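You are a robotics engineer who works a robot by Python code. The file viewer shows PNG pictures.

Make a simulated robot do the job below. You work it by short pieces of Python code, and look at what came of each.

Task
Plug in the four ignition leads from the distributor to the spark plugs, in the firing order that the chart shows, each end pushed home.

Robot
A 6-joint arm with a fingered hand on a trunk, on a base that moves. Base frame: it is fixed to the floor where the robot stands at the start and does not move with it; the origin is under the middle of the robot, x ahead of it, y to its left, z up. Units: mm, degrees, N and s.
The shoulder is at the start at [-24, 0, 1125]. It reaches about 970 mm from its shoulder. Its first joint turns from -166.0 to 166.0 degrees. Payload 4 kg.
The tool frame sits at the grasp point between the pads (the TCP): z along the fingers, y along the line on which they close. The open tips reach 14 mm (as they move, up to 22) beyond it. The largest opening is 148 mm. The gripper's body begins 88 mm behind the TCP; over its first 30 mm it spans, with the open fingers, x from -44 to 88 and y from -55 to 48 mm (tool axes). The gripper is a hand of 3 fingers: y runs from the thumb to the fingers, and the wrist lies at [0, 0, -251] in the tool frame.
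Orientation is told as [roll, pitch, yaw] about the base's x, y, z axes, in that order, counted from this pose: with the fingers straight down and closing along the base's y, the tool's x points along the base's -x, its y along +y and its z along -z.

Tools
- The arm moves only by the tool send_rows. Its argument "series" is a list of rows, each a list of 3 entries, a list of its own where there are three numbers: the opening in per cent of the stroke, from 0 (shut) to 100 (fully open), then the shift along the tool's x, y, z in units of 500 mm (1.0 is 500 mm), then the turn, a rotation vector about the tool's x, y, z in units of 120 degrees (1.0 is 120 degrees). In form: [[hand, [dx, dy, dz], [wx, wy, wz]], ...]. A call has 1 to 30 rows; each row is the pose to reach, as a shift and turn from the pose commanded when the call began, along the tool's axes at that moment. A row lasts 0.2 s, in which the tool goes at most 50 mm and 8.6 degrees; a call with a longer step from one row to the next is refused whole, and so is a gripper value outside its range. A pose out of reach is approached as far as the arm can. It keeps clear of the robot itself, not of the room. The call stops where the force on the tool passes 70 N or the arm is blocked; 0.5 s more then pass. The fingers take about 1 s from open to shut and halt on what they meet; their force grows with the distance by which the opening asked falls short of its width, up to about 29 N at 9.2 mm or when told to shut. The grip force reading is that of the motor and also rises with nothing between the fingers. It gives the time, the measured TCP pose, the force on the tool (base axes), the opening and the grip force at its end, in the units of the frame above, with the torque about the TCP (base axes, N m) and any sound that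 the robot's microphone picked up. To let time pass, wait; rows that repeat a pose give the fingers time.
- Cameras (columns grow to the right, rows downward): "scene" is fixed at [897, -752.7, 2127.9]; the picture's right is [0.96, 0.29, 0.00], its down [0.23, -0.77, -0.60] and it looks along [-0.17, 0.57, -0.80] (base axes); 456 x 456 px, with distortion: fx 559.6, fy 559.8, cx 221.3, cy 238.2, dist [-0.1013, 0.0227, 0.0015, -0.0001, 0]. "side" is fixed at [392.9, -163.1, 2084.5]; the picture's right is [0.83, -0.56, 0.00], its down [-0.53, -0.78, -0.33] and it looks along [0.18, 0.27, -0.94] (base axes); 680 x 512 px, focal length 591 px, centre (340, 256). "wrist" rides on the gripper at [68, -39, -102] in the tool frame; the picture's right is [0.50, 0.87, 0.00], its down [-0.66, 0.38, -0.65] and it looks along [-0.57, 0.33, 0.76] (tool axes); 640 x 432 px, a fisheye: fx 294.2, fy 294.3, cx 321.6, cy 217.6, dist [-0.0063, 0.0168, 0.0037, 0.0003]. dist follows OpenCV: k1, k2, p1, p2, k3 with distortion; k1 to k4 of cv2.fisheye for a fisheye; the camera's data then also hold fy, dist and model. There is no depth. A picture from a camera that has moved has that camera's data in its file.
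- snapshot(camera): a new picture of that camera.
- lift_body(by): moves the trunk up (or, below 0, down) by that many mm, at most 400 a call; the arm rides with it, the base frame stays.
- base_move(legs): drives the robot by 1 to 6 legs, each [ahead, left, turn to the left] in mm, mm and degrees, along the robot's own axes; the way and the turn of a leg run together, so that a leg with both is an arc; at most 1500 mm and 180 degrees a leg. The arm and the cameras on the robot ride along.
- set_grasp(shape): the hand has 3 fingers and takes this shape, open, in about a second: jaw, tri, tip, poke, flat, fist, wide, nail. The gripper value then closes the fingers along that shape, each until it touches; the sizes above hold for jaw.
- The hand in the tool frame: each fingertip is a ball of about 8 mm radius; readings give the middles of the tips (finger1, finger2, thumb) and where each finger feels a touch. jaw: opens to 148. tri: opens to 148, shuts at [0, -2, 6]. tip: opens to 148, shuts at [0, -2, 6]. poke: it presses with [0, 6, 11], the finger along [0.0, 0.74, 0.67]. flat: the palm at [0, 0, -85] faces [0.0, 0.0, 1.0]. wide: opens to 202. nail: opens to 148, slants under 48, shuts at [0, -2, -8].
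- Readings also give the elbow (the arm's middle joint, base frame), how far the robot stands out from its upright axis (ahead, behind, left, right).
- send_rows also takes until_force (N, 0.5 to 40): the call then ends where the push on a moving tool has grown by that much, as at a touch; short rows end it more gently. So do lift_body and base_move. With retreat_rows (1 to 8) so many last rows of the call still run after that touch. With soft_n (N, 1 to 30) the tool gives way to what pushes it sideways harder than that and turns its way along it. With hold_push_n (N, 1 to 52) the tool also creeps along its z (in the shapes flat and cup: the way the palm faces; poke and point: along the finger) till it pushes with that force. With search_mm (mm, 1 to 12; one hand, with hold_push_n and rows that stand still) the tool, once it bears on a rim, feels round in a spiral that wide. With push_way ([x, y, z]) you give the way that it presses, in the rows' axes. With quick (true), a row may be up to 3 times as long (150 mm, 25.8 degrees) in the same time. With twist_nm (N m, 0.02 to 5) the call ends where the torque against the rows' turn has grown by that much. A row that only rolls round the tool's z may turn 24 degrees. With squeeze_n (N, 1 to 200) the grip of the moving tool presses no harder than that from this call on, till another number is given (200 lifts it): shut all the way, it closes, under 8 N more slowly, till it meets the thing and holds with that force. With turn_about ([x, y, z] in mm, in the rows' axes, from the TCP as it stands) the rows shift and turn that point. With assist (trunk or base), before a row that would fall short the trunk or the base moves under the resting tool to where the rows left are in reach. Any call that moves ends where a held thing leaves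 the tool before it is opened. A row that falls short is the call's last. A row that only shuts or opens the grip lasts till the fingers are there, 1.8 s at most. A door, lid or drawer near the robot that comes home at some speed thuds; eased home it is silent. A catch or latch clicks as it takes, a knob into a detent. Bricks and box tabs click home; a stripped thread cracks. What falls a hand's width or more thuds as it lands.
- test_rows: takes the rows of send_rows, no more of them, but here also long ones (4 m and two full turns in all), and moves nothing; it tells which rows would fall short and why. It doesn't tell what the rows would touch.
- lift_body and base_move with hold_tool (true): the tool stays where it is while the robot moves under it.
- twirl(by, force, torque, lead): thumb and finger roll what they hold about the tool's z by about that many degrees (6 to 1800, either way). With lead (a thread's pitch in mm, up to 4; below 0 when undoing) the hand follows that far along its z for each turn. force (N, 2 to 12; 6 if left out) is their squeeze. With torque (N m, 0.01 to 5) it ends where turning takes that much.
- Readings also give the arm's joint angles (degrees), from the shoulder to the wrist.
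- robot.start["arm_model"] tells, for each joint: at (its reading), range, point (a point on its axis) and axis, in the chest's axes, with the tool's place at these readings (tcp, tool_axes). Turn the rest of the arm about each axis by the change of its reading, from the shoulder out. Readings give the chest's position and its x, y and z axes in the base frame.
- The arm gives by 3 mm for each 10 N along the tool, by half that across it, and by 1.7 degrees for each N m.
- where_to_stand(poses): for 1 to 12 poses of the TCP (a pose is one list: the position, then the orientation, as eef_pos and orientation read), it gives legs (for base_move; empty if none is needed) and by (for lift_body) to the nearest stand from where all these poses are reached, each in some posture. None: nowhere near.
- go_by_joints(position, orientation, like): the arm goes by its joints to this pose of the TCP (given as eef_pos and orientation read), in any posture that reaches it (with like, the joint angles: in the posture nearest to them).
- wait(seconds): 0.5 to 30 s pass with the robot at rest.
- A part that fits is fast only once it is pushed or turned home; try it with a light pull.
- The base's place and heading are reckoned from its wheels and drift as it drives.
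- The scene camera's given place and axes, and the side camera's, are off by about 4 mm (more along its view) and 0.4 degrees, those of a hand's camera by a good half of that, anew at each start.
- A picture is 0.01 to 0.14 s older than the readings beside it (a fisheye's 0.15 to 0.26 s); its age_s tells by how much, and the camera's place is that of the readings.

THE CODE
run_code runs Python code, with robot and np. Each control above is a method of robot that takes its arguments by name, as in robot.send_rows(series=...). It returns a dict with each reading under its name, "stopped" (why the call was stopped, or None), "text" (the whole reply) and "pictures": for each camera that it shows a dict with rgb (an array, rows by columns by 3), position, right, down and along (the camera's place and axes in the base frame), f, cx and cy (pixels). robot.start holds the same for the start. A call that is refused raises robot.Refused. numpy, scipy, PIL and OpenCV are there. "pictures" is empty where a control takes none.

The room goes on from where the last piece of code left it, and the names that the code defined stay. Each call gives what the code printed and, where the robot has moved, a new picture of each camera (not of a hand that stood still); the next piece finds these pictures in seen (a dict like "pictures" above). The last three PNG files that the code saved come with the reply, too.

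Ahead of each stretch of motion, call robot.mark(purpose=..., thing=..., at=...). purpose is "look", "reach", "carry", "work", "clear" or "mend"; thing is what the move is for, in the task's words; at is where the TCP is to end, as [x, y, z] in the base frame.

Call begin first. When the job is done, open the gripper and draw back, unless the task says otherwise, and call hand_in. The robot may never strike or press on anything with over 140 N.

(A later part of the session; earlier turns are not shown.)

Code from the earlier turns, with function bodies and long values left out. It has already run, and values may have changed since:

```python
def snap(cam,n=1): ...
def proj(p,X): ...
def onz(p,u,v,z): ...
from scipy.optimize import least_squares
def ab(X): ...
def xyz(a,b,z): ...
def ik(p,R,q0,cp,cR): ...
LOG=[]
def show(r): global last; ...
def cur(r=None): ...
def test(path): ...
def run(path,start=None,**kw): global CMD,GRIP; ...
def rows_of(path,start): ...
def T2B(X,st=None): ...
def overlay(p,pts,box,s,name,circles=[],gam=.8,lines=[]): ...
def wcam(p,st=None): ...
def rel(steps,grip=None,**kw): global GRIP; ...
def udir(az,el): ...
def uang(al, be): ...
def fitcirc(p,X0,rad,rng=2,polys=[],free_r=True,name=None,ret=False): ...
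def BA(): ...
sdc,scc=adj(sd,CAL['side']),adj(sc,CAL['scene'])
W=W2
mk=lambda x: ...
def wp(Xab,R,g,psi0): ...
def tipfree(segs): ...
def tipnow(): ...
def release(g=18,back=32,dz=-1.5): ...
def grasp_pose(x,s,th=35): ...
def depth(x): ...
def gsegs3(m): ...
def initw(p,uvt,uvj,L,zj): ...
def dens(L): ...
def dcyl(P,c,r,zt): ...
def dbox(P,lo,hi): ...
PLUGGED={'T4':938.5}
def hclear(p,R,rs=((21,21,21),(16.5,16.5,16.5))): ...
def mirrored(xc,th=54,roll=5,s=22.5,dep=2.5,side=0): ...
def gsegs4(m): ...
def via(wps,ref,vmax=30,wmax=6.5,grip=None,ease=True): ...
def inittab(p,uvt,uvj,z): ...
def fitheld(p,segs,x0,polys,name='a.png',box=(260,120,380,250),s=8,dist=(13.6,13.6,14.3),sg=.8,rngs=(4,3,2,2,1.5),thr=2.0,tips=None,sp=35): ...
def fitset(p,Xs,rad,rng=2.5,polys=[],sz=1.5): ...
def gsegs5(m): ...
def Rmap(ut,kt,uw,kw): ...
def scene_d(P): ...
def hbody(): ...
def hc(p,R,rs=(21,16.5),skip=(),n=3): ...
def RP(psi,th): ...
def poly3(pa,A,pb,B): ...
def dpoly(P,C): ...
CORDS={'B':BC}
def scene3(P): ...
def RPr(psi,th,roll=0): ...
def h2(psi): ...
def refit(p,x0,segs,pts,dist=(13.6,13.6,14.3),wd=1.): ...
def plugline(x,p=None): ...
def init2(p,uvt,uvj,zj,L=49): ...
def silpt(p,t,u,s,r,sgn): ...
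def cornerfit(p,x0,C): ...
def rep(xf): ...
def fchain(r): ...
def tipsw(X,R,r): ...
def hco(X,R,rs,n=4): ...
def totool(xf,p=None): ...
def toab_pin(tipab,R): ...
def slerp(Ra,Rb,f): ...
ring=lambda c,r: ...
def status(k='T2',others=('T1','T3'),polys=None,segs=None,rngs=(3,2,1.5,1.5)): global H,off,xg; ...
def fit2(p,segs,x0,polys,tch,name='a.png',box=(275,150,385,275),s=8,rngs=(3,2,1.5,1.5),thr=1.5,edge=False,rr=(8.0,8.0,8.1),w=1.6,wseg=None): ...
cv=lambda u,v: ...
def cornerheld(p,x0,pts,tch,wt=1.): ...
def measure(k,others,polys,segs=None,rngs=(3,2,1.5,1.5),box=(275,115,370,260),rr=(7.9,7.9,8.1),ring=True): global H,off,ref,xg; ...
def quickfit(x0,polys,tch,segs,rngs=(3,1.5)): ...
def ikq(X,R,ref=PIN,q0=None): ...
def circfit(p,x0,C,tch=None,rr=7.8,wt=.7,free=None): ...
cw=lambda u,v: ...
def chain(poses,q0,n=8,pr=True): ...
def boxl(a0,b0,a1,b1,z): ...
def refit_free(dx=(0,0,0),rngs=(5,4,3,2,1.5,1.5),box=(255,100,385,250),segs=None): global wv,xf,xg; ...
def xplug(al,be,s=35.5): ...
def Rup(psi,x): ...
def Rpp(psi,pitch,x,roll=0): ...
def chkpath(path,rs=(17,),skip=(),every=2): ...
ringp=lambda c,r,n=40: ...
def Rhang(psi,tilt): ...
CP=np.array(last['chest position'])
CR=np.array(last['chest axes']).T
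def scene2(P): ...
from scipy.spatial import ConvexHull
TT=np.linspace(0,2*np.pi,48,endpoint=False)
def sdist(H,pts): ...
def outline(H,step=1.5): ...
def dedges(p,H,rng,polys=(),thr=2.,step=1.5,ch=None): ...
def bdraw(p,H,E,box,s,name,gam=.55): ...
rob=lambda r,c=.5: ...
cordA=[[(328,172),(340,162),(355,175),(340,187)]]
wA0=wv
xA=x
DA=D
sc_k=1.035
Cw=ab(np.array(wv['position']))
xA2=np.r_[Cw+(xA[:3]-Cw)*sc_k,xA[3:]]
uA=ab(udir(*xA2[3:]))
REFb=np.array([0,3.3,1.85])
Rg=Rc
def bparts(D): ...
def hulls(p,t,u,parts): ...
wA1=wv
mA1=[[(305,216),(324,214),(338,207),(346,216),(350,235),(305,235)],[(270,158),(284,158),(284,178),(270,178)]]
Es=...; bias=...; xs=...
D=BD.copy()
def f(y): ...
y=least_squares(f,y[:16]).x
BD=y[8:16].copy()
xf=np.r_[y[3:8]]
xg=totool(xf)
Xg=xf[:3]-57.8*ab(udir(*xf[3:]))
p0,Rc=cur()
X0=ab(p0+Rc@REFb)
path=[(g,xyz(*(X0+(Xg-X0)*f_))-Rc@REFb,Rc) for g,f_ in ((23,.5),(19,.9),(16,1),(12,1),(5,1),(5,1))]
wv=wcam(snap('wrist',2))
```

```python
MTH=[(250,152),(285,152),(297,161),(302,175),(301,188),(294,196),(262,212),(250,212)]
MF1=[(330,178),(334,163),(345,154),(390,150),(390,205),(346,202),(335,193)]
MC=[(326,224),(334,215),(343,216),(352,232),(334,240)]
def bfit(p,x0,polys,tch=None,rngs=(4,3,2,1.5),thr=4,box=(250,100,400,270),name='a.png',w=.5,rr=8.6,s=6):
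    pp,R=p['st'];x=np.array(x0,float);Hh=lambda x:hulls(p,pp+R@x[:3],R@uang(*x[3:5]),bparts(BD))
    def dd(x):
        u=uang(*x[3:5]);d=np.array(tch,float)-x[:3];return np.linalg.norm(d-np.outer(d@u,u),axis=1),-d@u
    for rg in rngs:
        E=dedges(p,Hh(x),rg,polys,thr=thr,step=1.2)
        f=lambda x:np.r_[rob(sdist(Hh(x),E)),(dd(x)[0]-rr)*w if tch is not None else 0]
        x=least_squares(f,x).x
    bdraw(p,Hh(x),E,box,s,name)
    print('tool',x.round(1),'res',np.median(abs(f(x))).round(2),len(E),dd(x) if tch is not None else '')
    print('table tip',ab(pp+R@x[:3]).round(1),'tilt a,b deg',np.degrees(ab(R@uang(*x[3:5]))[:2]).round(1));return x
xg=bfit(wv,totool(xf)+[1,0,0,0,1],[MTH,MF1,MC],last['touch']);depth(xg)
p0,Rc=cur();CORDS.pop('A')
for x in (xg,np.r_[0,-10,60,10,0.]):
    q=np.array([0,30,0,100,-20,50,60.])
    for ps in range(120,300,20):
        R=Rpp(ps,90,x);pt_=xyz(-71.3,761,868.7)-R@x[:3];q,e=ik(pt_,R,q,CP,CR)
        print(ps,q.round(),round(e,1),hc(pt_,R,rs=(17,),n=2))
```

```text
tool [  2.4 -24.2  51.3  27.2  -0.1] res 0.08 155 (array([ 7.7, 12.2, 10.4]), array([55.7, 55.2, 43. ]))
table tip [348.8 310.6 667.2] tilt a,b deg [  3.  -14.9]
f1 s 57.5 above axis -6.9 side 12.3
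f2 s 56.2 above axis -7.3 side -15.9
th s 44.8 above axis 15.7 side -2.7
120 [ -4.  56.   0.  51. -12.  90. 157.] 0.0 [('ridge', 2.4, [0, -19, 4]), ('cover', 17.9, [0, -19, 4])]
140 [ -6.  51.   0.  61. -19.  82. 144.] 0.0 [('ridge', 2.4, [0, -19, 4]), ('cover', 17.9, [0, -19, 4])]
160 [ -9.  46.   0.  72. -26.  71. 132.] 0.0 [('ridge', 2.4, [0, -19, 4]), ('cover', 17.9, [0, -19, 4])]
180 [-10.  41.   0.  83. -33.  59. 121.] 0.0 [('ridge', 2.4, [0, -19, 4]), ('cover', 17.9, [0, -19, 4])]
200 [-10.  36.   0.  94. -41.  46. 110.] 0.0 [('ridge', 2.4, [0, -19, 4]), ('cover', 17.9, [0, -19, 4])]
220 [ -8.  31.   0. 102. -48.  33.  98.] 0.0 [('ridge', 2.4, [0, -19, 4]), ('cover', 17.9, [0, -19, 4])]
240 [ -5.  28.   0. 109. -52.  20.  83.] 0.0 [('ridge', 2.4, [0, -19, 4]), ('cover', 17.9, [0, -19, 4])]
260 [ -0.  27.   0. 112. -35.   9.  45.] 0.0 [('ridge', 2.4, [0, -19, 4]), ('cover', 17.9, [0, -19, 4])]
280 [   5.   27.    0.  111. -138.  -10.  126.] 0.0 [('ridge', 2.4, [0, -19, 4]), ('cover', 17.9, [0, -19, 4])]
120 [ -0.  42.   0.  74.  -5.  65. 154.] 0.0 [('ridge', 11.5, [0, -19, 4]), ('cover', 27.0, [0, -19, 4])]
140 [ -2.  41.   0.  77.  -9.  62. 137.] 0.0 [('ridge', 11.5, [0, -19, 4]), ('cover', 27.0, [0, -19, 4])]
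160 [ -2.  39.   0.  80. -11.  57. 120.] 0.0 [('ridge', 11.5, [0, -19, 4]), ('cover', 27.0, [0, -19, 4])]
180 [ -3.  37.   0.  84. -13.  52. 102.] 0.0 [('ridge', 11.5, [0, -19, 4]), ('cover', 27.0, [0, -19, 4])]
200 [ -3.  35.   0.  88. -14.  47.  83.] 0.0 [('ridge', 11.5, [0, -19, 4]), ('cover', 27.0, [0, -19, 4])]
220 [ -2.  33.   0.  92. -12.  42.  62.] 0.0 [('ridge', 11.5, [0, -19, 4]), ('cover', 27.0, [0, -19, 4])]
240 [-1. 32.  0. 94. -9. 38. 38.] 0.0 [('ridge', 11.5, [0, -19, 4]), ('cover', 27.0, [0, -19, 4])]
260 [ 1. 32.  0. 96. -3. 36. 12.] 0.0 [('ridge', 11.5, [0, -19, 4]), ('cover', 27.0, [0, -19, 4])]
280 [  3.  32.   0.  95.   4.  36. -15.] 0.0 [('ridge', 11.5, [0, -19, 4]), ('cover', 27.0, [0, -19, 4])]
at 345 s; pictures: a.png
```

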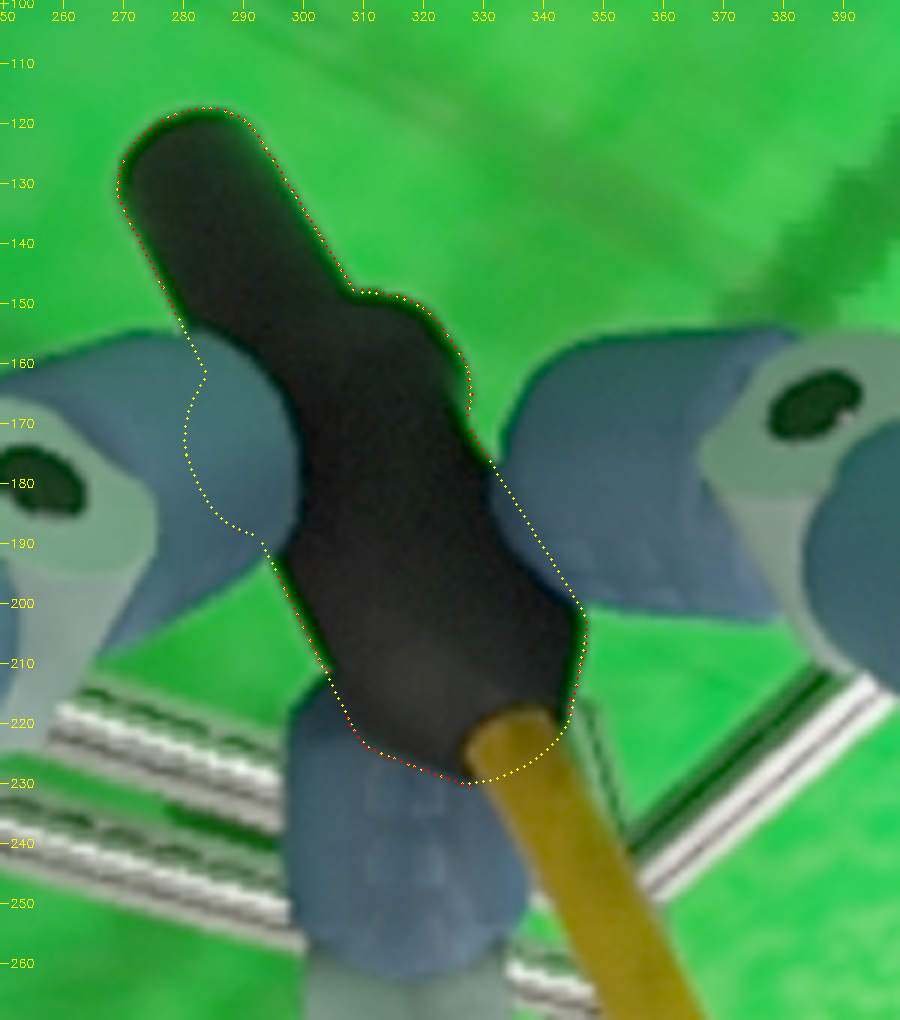

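```python
BD=BD*1.018
xg=bfit(wv,xg+[-1,.6,1.5,0,0],[MTH,MF1,MC],last['touch'],rngs=(3,2,1.5),name='b.png');depth(xg)
ref=xg[:3].copy();p0,Rc=cur();X0=ab(p0+Rc@ref);R1=Rpp(165,90,xg)
WP={k:ab(W[k]) for k in ('P1','P2','P3','P4')}
wps=[(X0+[0,-16,75],Rc),((335,300,850),slerp(Rc,R1,.04)),((200,385,905),slerp(Rc,R1,.25)),((10,520,930),slerp(Rc,R1,.6)),((-68,690,935),slerp(Rc,R1,.93)),(WP['P1']+[-.5,-3,20],R1),(WP['P1']+[-.5,0,8],R1)]
path=via(wps,ref,vmax=38,wmax=6.5)
chkpath(path,every=3);test(path)
```

```text
tool [  1.3 -24.   53.9  27.1  -0.3] res 0.09 155 (array([ 7.8, 10.8, 11.3]), array([57.8, 57.4, 45.1]))
table tip [349.9 311.5 664.7] tilt a,b deg [  3.1 -14.7]
f1 s 59.7 above axis -5.7 side 13.4
f2 s 58.3 above axis -6.1 side -14.8
th s 47.0 above axis 16.9 side -1.7
0 [349. 319. 736.] [  77.   53.    0.  114.   66.   21. -146.] 0.0 [('table', 20.7), ('sign', 310.2)]
3 [346. 308. 845.] [  80.   37.    0.  119.   47.   27. -126.] 0.0 [('table', 47.8), ('cordC', 333.7)]
6 [306. 327. 932.] [  78.   20.    0.  129.   42.   29. -108.] 0.0 [('table', 105.9), ('plate', 337.1)]
9 [216. 385. 960.] [ 63.   6.   0. 142.  46.  20. -84.] 0.0 [('table', 123.0), ('plate', 291.3)]
11 [154. 422. 972.] [ 46.  -1.   0. 147.  24.  13. -37.] 2.9 [('table', 134.2), ('cover', 258.2)]
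12 [122. 440. 977.] [ 36.  -3.   0. 147.  -2.  14.   4.] 7.0 [('table', 138.7), ('cover', 241.9)]
13 [ 91. 459. 981.] [ 26.  -4.   0. 147. -24.  17.  40.] 5.7 [('table', 142.5), ('cover', 225.6)]
15 [ 32. 501. 987.] [  7.  -2.   0. 143. -41.  27.  85.] 0.0 [('table', 148.3), ('cover', 190.9)]
18 [-27. 577. 992.] [ -7.   9.   0. 126. -38.  43. 109.] 0.0 [('cover', 136.8), ('table', 152.0)]
21 [-66. 665. 994.] [-10.  24.   0. 102. -31.  59. 122.] 0.0 [('cover', 91.8), ('ridge', 95.4)]
24 [-75. 757. 981.] [ -9.  40.   0.  74. -27.  73. 127.] 0.0 [('ridge', 58.4), ('cover', 73.9)]
25 [-75. 760. 969.] [ -9.  41.   0.  74. -27.  72. 127.] 0.0 [('ridge', 46.2), ('cover', 61.7)]
rows 26 max joint step 40.1
would fall short: row 12, 13, 14, 15 (row 12: joint 3 at its end (1 is at the shoulder); short by 13.0 mm and 2.0 degrees; another posture of the arm reaches the last pose; with assist the robot looks for a place from which the rows are in reach)
fingertips at the last pose, as now bent (base frame): [[522.0, 574.0, 970.0], [497.0, 560.0, 970.0], [498.0, 587.0, 957.0]]
at 345 s; pictures: scene, wrist, side, b.png
```

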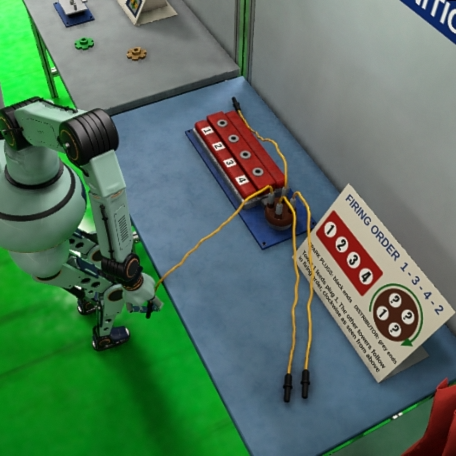

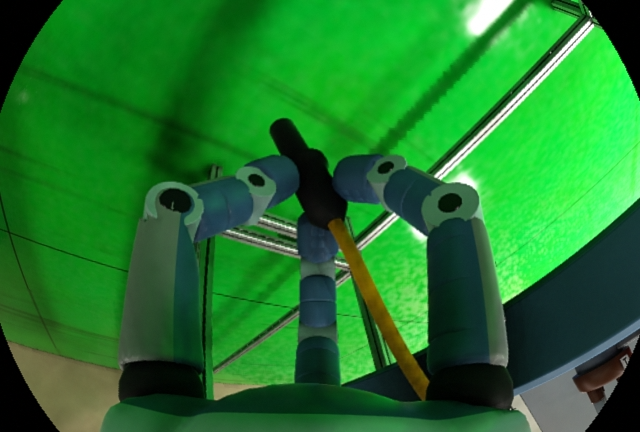

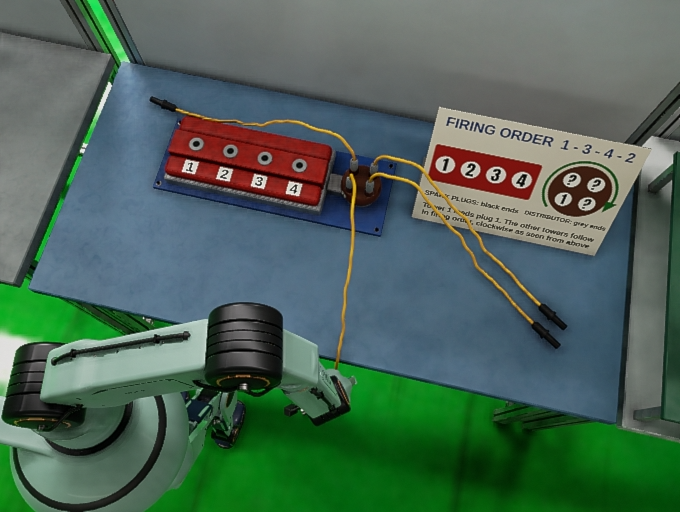

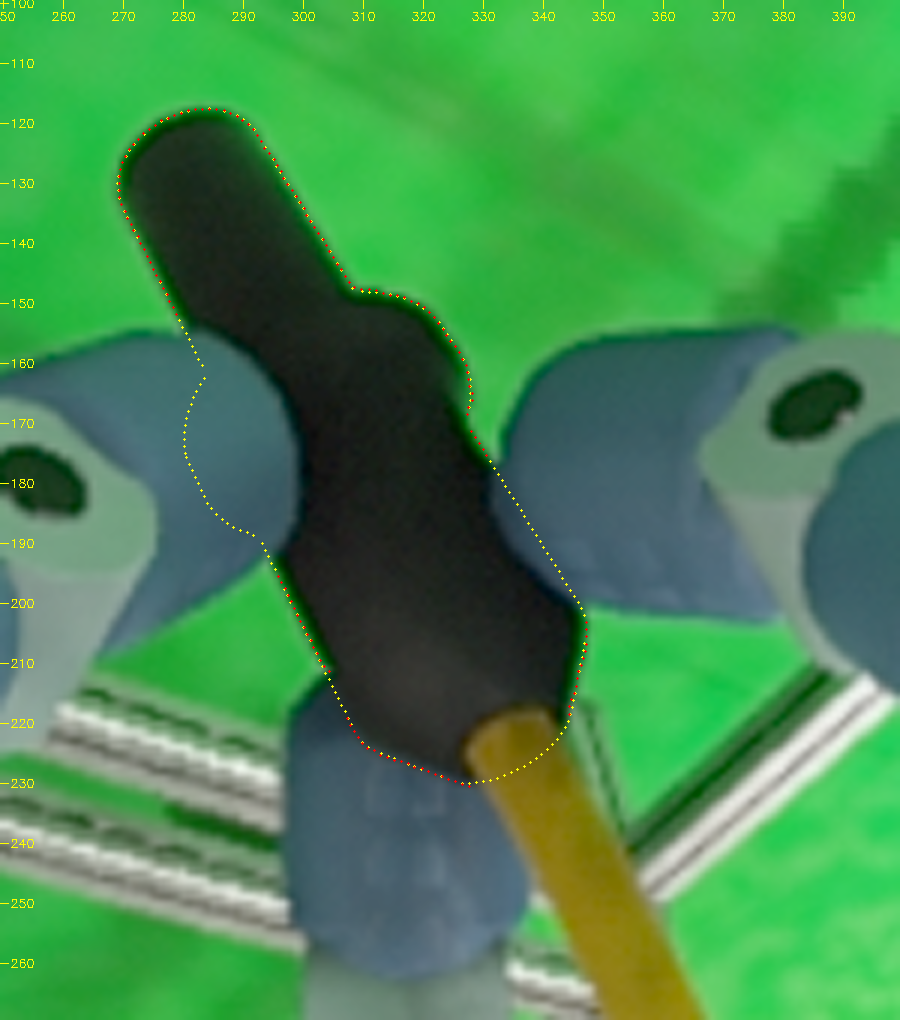

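```python
wps=[(X0+[0,-16,75],Rc),((335,300,850),Rpp(272,70,xg)),((205,410,905),Rpp(243,64,xg)),((30,555,930),Rpp(198,70,xg)),((-60,700,935),Rpp(171,85,xg)),(WP['P1']+[-.5,-3,21],R1),(WP['P1']+[-.5,0,9],R1)]
path=via(wps,ref,vmax=38,wmax=6.5)
chkpath(path,every=3)
st=cur();txt=robot.test_rows(series=rows_of(path[:30],st))['text'];print(txt[:200])
if txt.startswith('every'):
    robot.mark(purpose='carry',thing='black end of lead 1 to spark plug 1',at=list(map(float,path[-1][1])))
    r=run(path)
    wv=wcam(snap('wrist',2))
    bdraw(wv,hulls(wv,T2B(xg[:3])[0],cur()[1]@uang(*xg[3:5]),bparts(BD)),[],(235,80,395,260),6,'a.png')
```

```text
0 [349. 319. 736.] [  77.   53.    0.  114.   66.   21. -146.] 0.0 [('table', 20.7), ('sign', 310.2)]
3 [347. 311. 845.] [  79.   37.    0.  118.   41.   27. -119.] 0.0 [('table', 45.7), ('cordC', 329.8)]
6 [316. 335. 927.] [ 73.  23.   0. 122.  23.  33. -86.] 0.0 [('table', 98.8), ('plate', 326.6)]
9 [239. 409. 954.] [ 58.  15.   0. 127.  14.  34. -46.] 0.0 [('table', 121.3), ('cover', 261.9)]
12 [164. 468. 970.] [ 42.   9.   0. 129.   9.  33.  -8.] 0.0 [('table', 137.2), ('cover', 210.6)]
15 [ 92. 519. 982.] [ 27.   6.   0. 130.   0.  33.  34.] 0.0 [('table', 147.6), ('cover', 171.7)]
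18 [ 24. 582. 989.] [ 10.   9.   0. 123. -13.  38.  79.] 0.0 [('cover', 130.2), ('ridge', 145.8)]
21 [-43. 668. 993.] [ -5.  22.   0. 103. -24.  54. 115.] 0.0 [('cover', 92.1), ('ridge', 93.8)]
24 [-75. 757. 982.] [ -9.  40.   0.  74. -27.  73. 127.] 0.0 [('ridge', 59.4), ('cover', 74.9)]
25 [-75. 760. 970.] [ -9.  41.   0.  74. -27.  72. 127.] 0.0 [('ridge', 47.2), ('cover', 62.7)]
rows 26 max joint step 17.3
every row is in reach
fingertips at the last pose, as now bent (base frame): [[522.0, 574.0, 971.0], [497.0, 560.0, 971.0], [498.0, 587.0, 958.0]]
stop None | ab [-73.4 761.  970.1] o [26.8, 0.3, -152.1] F [-0.9  0.4  0.4] T [0.02, -0.03, 0.0] w 23.9 gf 9.0 
 tips [[13.5, 7.8, 4.3], [-13.3, 8.0, 4.6], [0.3, -17.3, 4.2]] q [-9.1, 41.2, 0.0, 73.3, -26.9, 72.1, 126.8]
  ['touch: [[9.8, 6.3, 4.0], [-9.2, 6.3, 3.3], [-1.2, -13.1, 7.5]]', "joints allow a turn about the tool's z of: [40.0, -300.0]"]
at 351 s; pictures: scene, wrist, side, a.png
```

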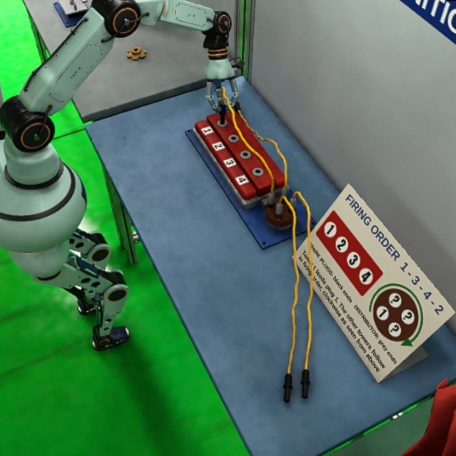

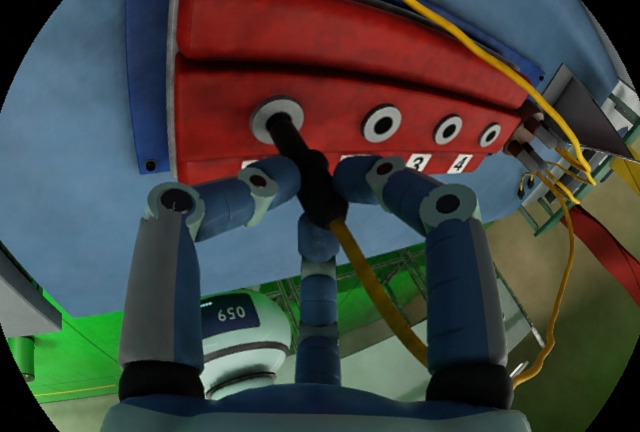

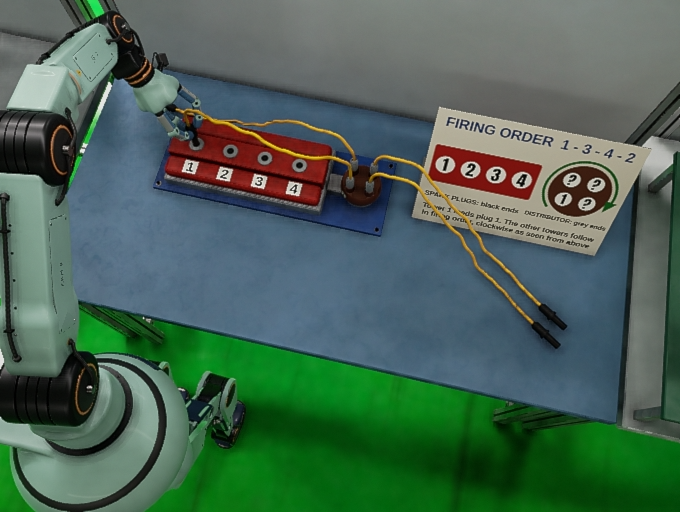

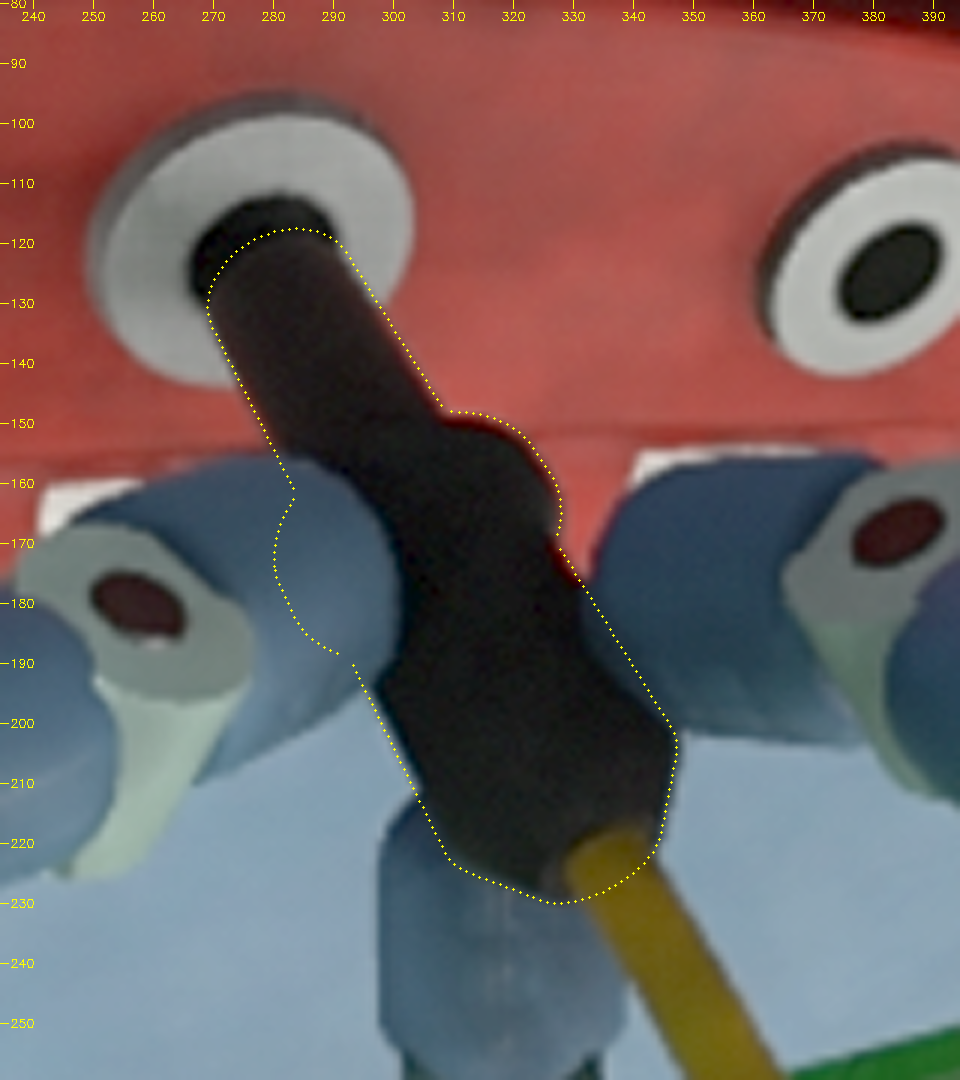

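```python
MH=[(266,133),(268,121),(278,114),(290,116),(293,122),(280,124)]
MTH=[(250,154),(285,154),(298,162),(303,176),(302,189),(295,197),(262,212),(250,212)]
tch=np.mean([np.array(l['touch'],float) for l in LOG[-2:]],0)
xg=bfit(wv,xg,[MTH,MF1,MC,MH],tch,rngs=(3,2,1.5),name='a.png',box=(235,80,395,260),w=.3);depth(xg)
MS=[(266,132),(270,120),(292,118),(305,140),(280,152)]
def wells(keys,first=None,polys=()):
    uv=[];
    for k in keys:
        c,r_=fitcirc(wv,WP[k]+OFFW,16.2,2.5,list(polys),free_r=True);c2,r2=fitcirc(wv,c,7.7,2,list(polys),free_r=True);print(k,(c-WP[k]).round(1),round(r_,1),(c2-WP[k]).round(1),round(r2,1));uv.append(proj(wv,xyz(*((c+c2)/2))))
    f=lambda d:np.r_[(np.array([proj(wv,xyz(*(WP[k]+d))) for k in keys])-uv).ravel()/.4,(d[2]-1)/1.5]
    s=least_squares(f,np.zeros(3));print('offset',s.x.round(1),'res',np.abs(s.fun).max().round(1));return s.x,uv
OFFW=np.zeros(3)
off,uv=wells(['P1','P2','P3','P4'],polys=[MS])
H=ab(onz(wv,*uv[0],902.5+off[2]));print('hole',H,'tip-hole',(tipnow()-H).round(1))
overlay(wv,[],(235,80,325,160),10,'b.png',gam=.6,lines=[ringp(H,16.2),ringp(H,7.7)])
```

```text
tool [  0.5 -23.5  54.   27.1  -1. ] res 0.1 135 (array([ 8.4, 10.9, 11.9]), array([58. , 57.8, 45.6]))
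table tip [-69.9 760.8 911.3] tilt a,b deg [-0.5 -0.6]
f1 s 58.7 above axis -5.3 side 12.0
f2 s 58.1 above axis -5.6 side -14.8
th s 47.2 above axis 17.1 side -1.0
P1 [ 2.3 -0.9  0. ] 16.1 [ 2.7 -1.5  0. ] 7.9
P2 [ 2.8 -1.1  0. ] 16.2 [ 3.3 -1.4  0. ] 7.7
P3 [ 2.1 -0.8  0. ] 16.2 [ 2.9 -1.   0. ] 7.5
P4 [ 1.5 -0.8  0. ] 16.0 [ 2.6 -1.   0. ] 7.3
offset [ 2.4 -1.   0.2] res 0.8
hole [-69.  760.  902.7] tip-hole [-0.9  0.8  8.6]
at 351 s; pictures: a.png, b.png
```

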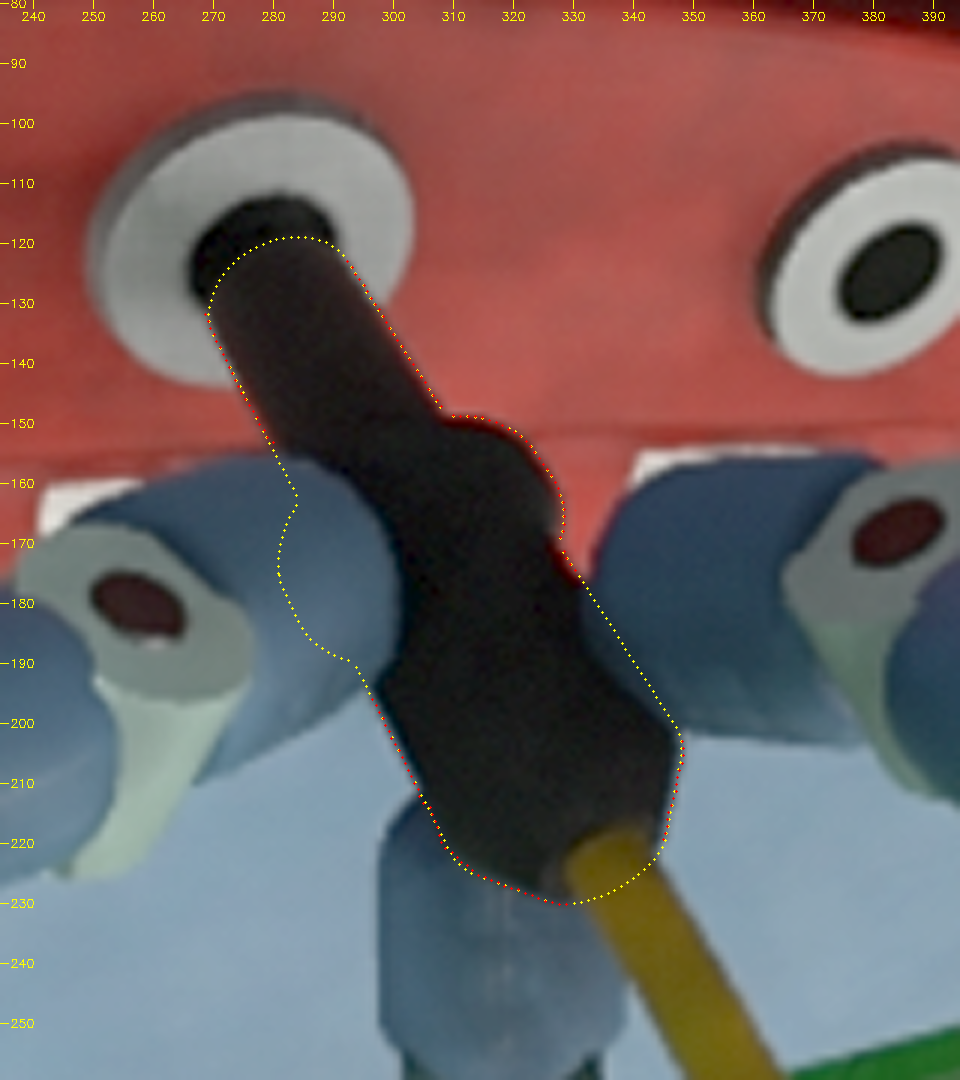

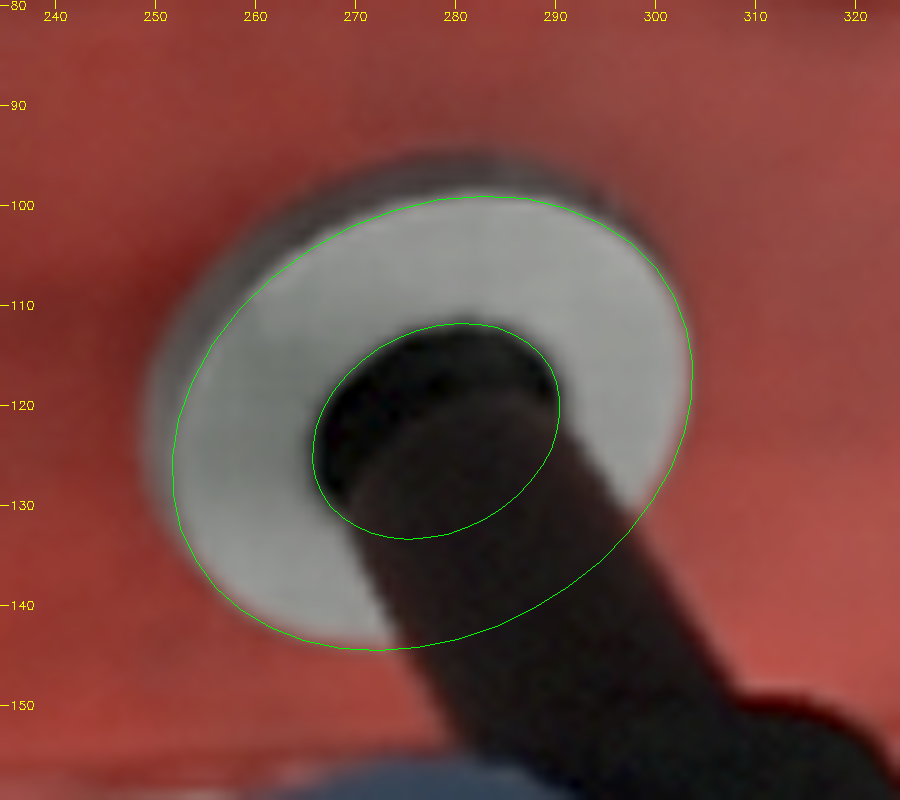

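```python
dx,dy=.9,-.7
robot.mark(purpose='work',thing='black end of lead 1 onto spark plug 1',at=list(map(float,cur()[0]+xyz(dx,dy,-43))))
r=rel([[dx,dy,-z] for z in (2,5.5,8.5,11.5,15,20,25,30,34,38,41)],until_force=5)
wv=wcam(snap('wrist',2))
print(tipnow(),tipnow()-H)
bdraw(wv,hulls(wv,T2B(xg[:3])[0],cur()[1]@uang(*xg[3:5]),bparts(BD)),[],(235,80,395,260),6,'a.png')
```

```text
stop stopped in row 8: the force on the tool changed by as much as was asked; the commanded pose now lies on the row's line, as far along as the tool got | ab [-74.9 761.2 949.2] o [26.7, 0.4, -152.0] F [ 0.4 -0.8 -2.6] T [0.04, 0.02, -0.01] w 24.0 gf 9.3 
 tips [[13.6, 9.0, 4.6], [-12.9, 7.7, 4.3], [0.3, -17.3, 4.2]] q [-9.0, 42.6, 0.0, 74.4, -27.2, 69.7, 127.9]
  ['touch: [[8.5, 6.8, 4.2], [-9.0, 6.1, 3.7], [-1.4, -12.0, 7.0]]', "joints allow a turn about the tool's z of: [40.0, -300.0]", "stopped in row 8: the force on the tool changed by as much as was asked; the commanded pose now lies on the row's line, as far along as the tool got"]
[-71.6 761.2 890.4] [ -2.5   1.1 -12.3]
at 353 s; pictures: scene, wrist, side, a.png
```

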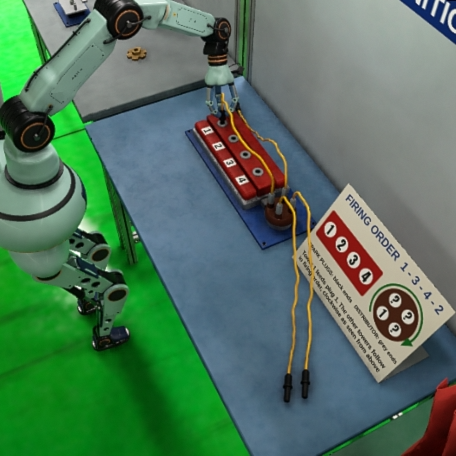

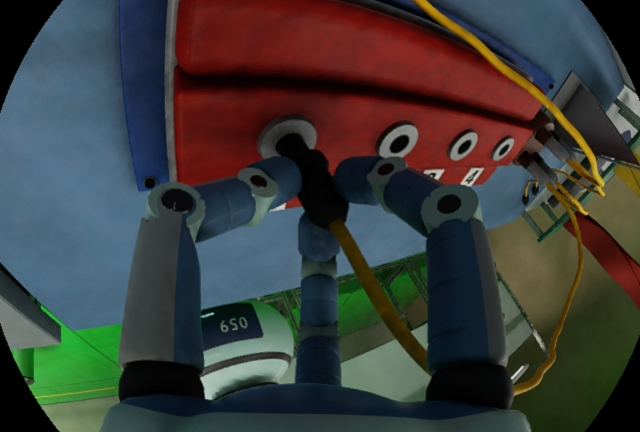

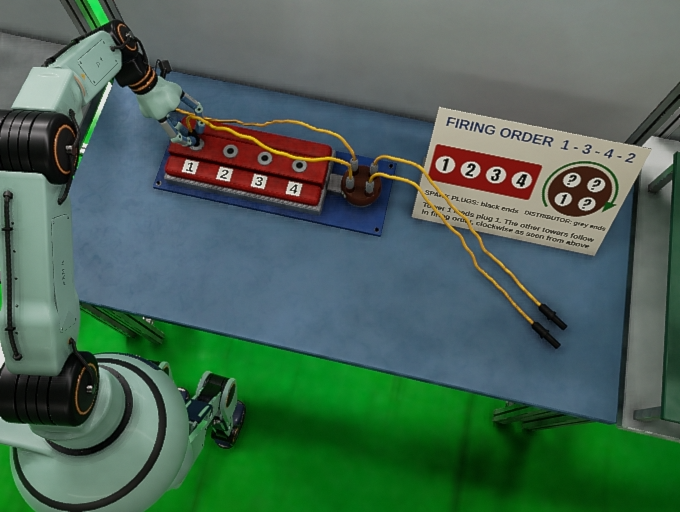

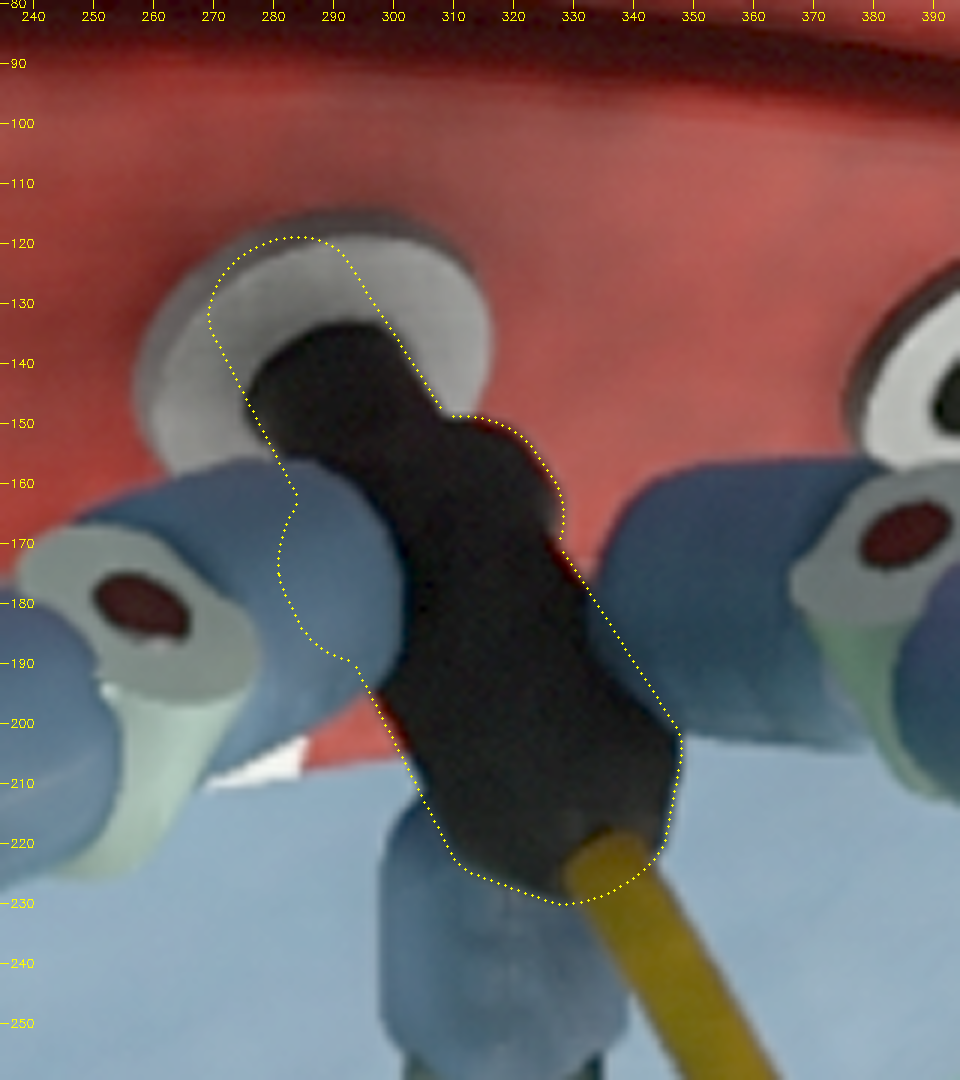

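```python
r=rel([[0,0,-z] for z in (2,6,10,14,18,22,26,30,33)],grip=3,squeeze_n=17,until_force=22)
wv=wcam(snap('wrist',2))
print(tipnow(),tipnow()-H)
bdraw(wv,hulls(wv,T2B(xg[:3])[0],cur()[1]@uang(*xg[3:5]),bparts(BD)),[],(235,80,395,260),6,'a.png')
```

```text
stop stopped in row 9: the force on the tool changed by as much as was asked; the commanded pose now lies on the row's line, as far along as the tool got | ab [-74.7 761.1 926.4] o [26.8, 0.4, -151.8] F [-0.6 -0.7  4.7] T [0.02, 0.04, 0.0] w 24.3 gf 16.8 
 tips [[12.5, 8.1, 5.0], [-13.9, 9.6, 4.6], [-0.1, -15.4, 2.8]] q [-9.0, 44.5, 0.0, 74.5, -27.6, 67.8, 129.0]
  ['touch: [[7.5, 7.2, 3.1], [-9.8, 6.0, 2.3], [-1.1, -11.1, 5.6]]', "joints allow a turn about the tool's z of: [40.0, -300.0]", 'heard: snap', "stopped in row 9: the force on the tool changed by as much as was asked; the commanded pose now lies on the row's line, as far along as the tool got"]
[-71.2 761.1 867.6] [ -2.2   1.1 -35.1]
at 356 s; pictures: scene, wrist, side, a.png
```

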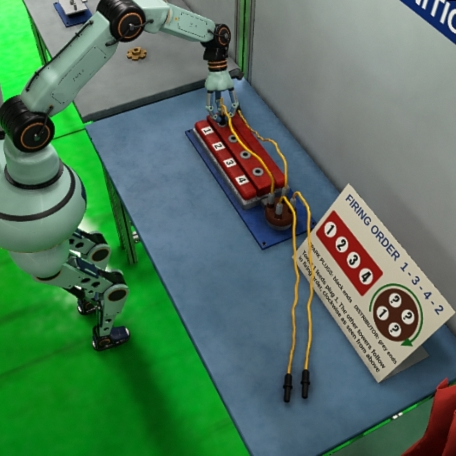

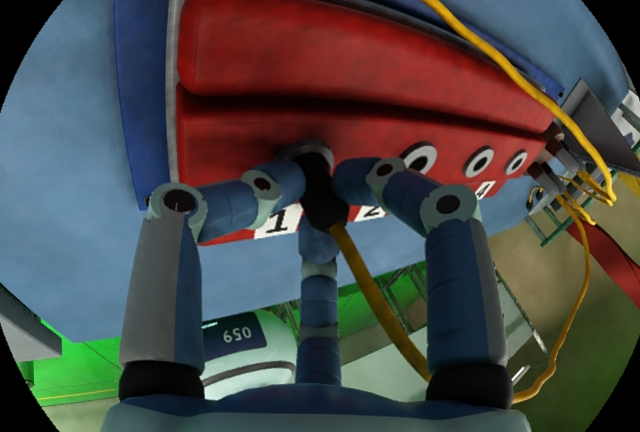

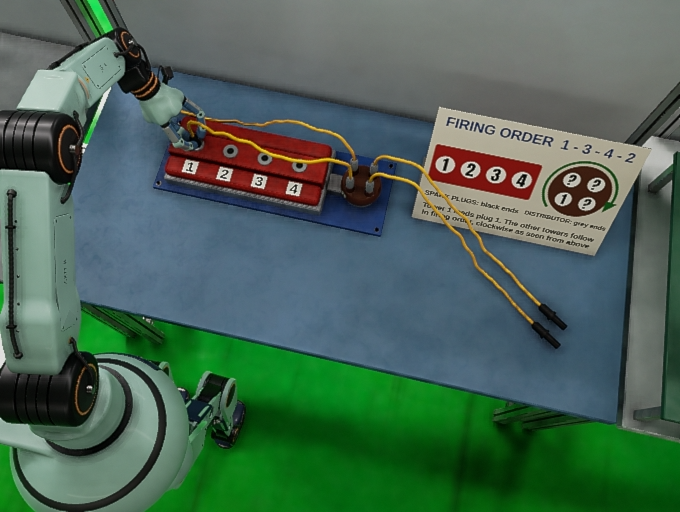

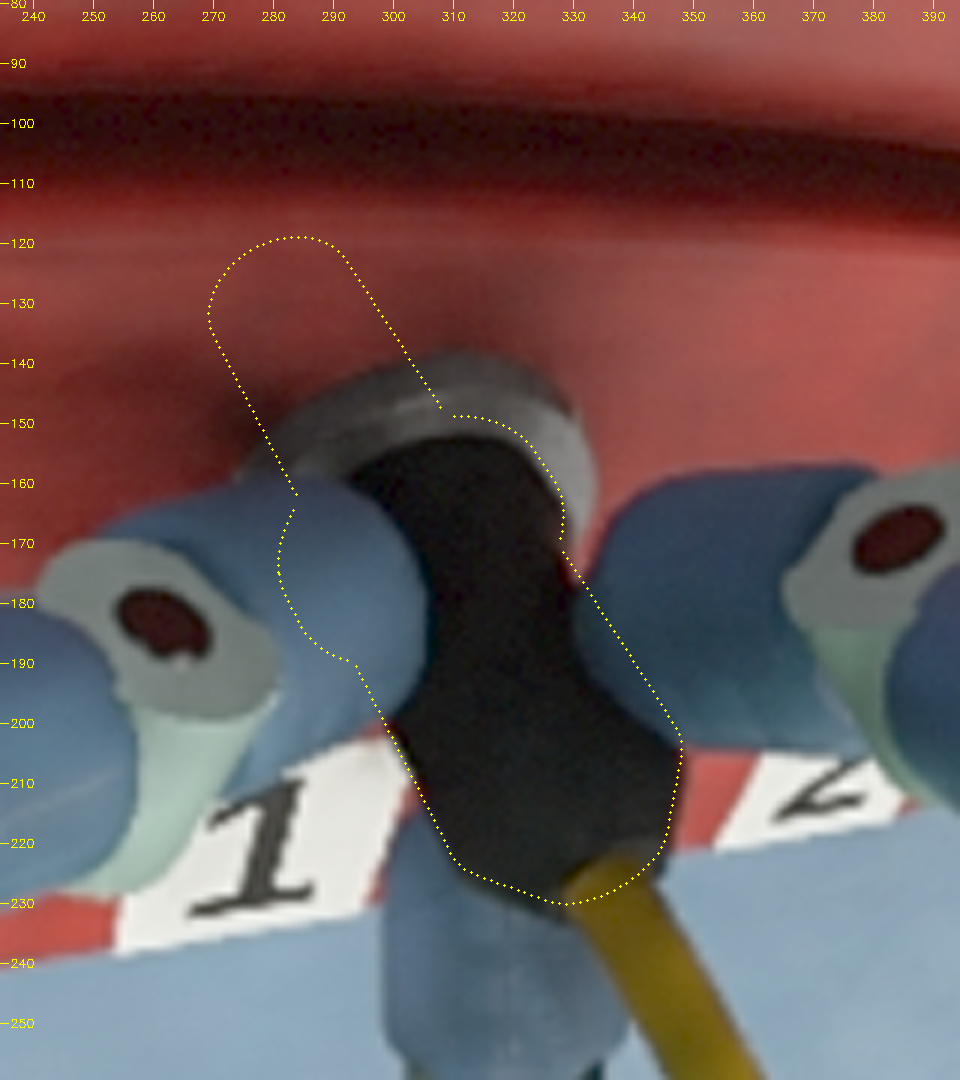

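```python
robot.mark(purpose='work',thing='light pull on the black end of lead 1',at=list(map(float,cur()[0]+xyz(0,0,2))))
z0=cur()[0][2]
r=rel([[0,0,z] for z in (2.5,5,5,5,5)],squeeze_n=12)
Fz=np.array(r['mean force'])[2] if 'mean force' in r else r['ft_force'][2];print(Fz,cur()[0][2]-z0)
wv=wcam(snap('wrist',1));overlay(wv,[],(255,120,375,240),6,'c.png',gam=.55)
if Fz<-1.5 and cur()[0][2]-z0<4:
    h=np.r_[h2(160),0];up=np.array([0,0,1.])
    robot.mark(purpose='clear',thing='black end of lead 1',at=list(map(float,cur()[0]+xyz(*(55*h+50*up)))))
    r=rel([-1.5*up,-1.5*up,6*up,18*up+2*h,32*up+14*h,43*up+35*h,50*up+55*h],grip=[22,22,22,22,22,22,22])
    PLUGGED['P1']=938
    S=snap('side',4);sd_=dict(sdc);sd_['rgb']=S['rgb'];overlay(sd_,[],(130,70,390,210),4,'a.png',gam=.7)
    S=snap('scene',4);sc_=dict(scc);sc_['rgb']=S['rgb'];overlay(sc_,[],(190,70,310,220),6,'b.png',gam=.7)
```

```text
stop None | ab [-75.3 759.3 928. ] o [26.7, 0.4, -152.0] F [-1.8  2.3 -2.7] T [0.08, -0.01, -0.01] w 24.1 gf 12.1 
 tips [[13.8, 6.1, 4.0], [-13.6, 7.3, 4.0], [-0.5, -17.3, 3.6]] q [-8.9, 44.0, 0.0, 75.1, -27.6, 67.6, 128.9]
  ['mean force: [0.51, 3.11, -3.95]', 'touch: [[8.2, 5.7, 3.9], [-9.1, 5.5, 3.8], [-1.3, -12.6, 7.0]]', "joints allow a turn about the tool's z of: [40.0, -300.0]"]
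-3.95 1.6000000000000227
stop None | ab [-124.8  778.6  980.6] o [26.9, 0.3, -152.0] F [-0.3 -0.4  1.6] T [-0.02, 0.02, -0.01] w 32.9 gf 0.1 
 tips [[20.8, 12.2, 5.7], [-22.0, 11.7, 5.7], [0.2, -24.9, 5.3]] q [-13.4, 45.1, 0.0, 63.9, -25.6, 78.7, 128.1]
  ["joints allow a turn about the tool's z of: [40.0, -300.0]"]
at 359 s; pictures: scene, wrist, side, c.png, a.png, b.png
```

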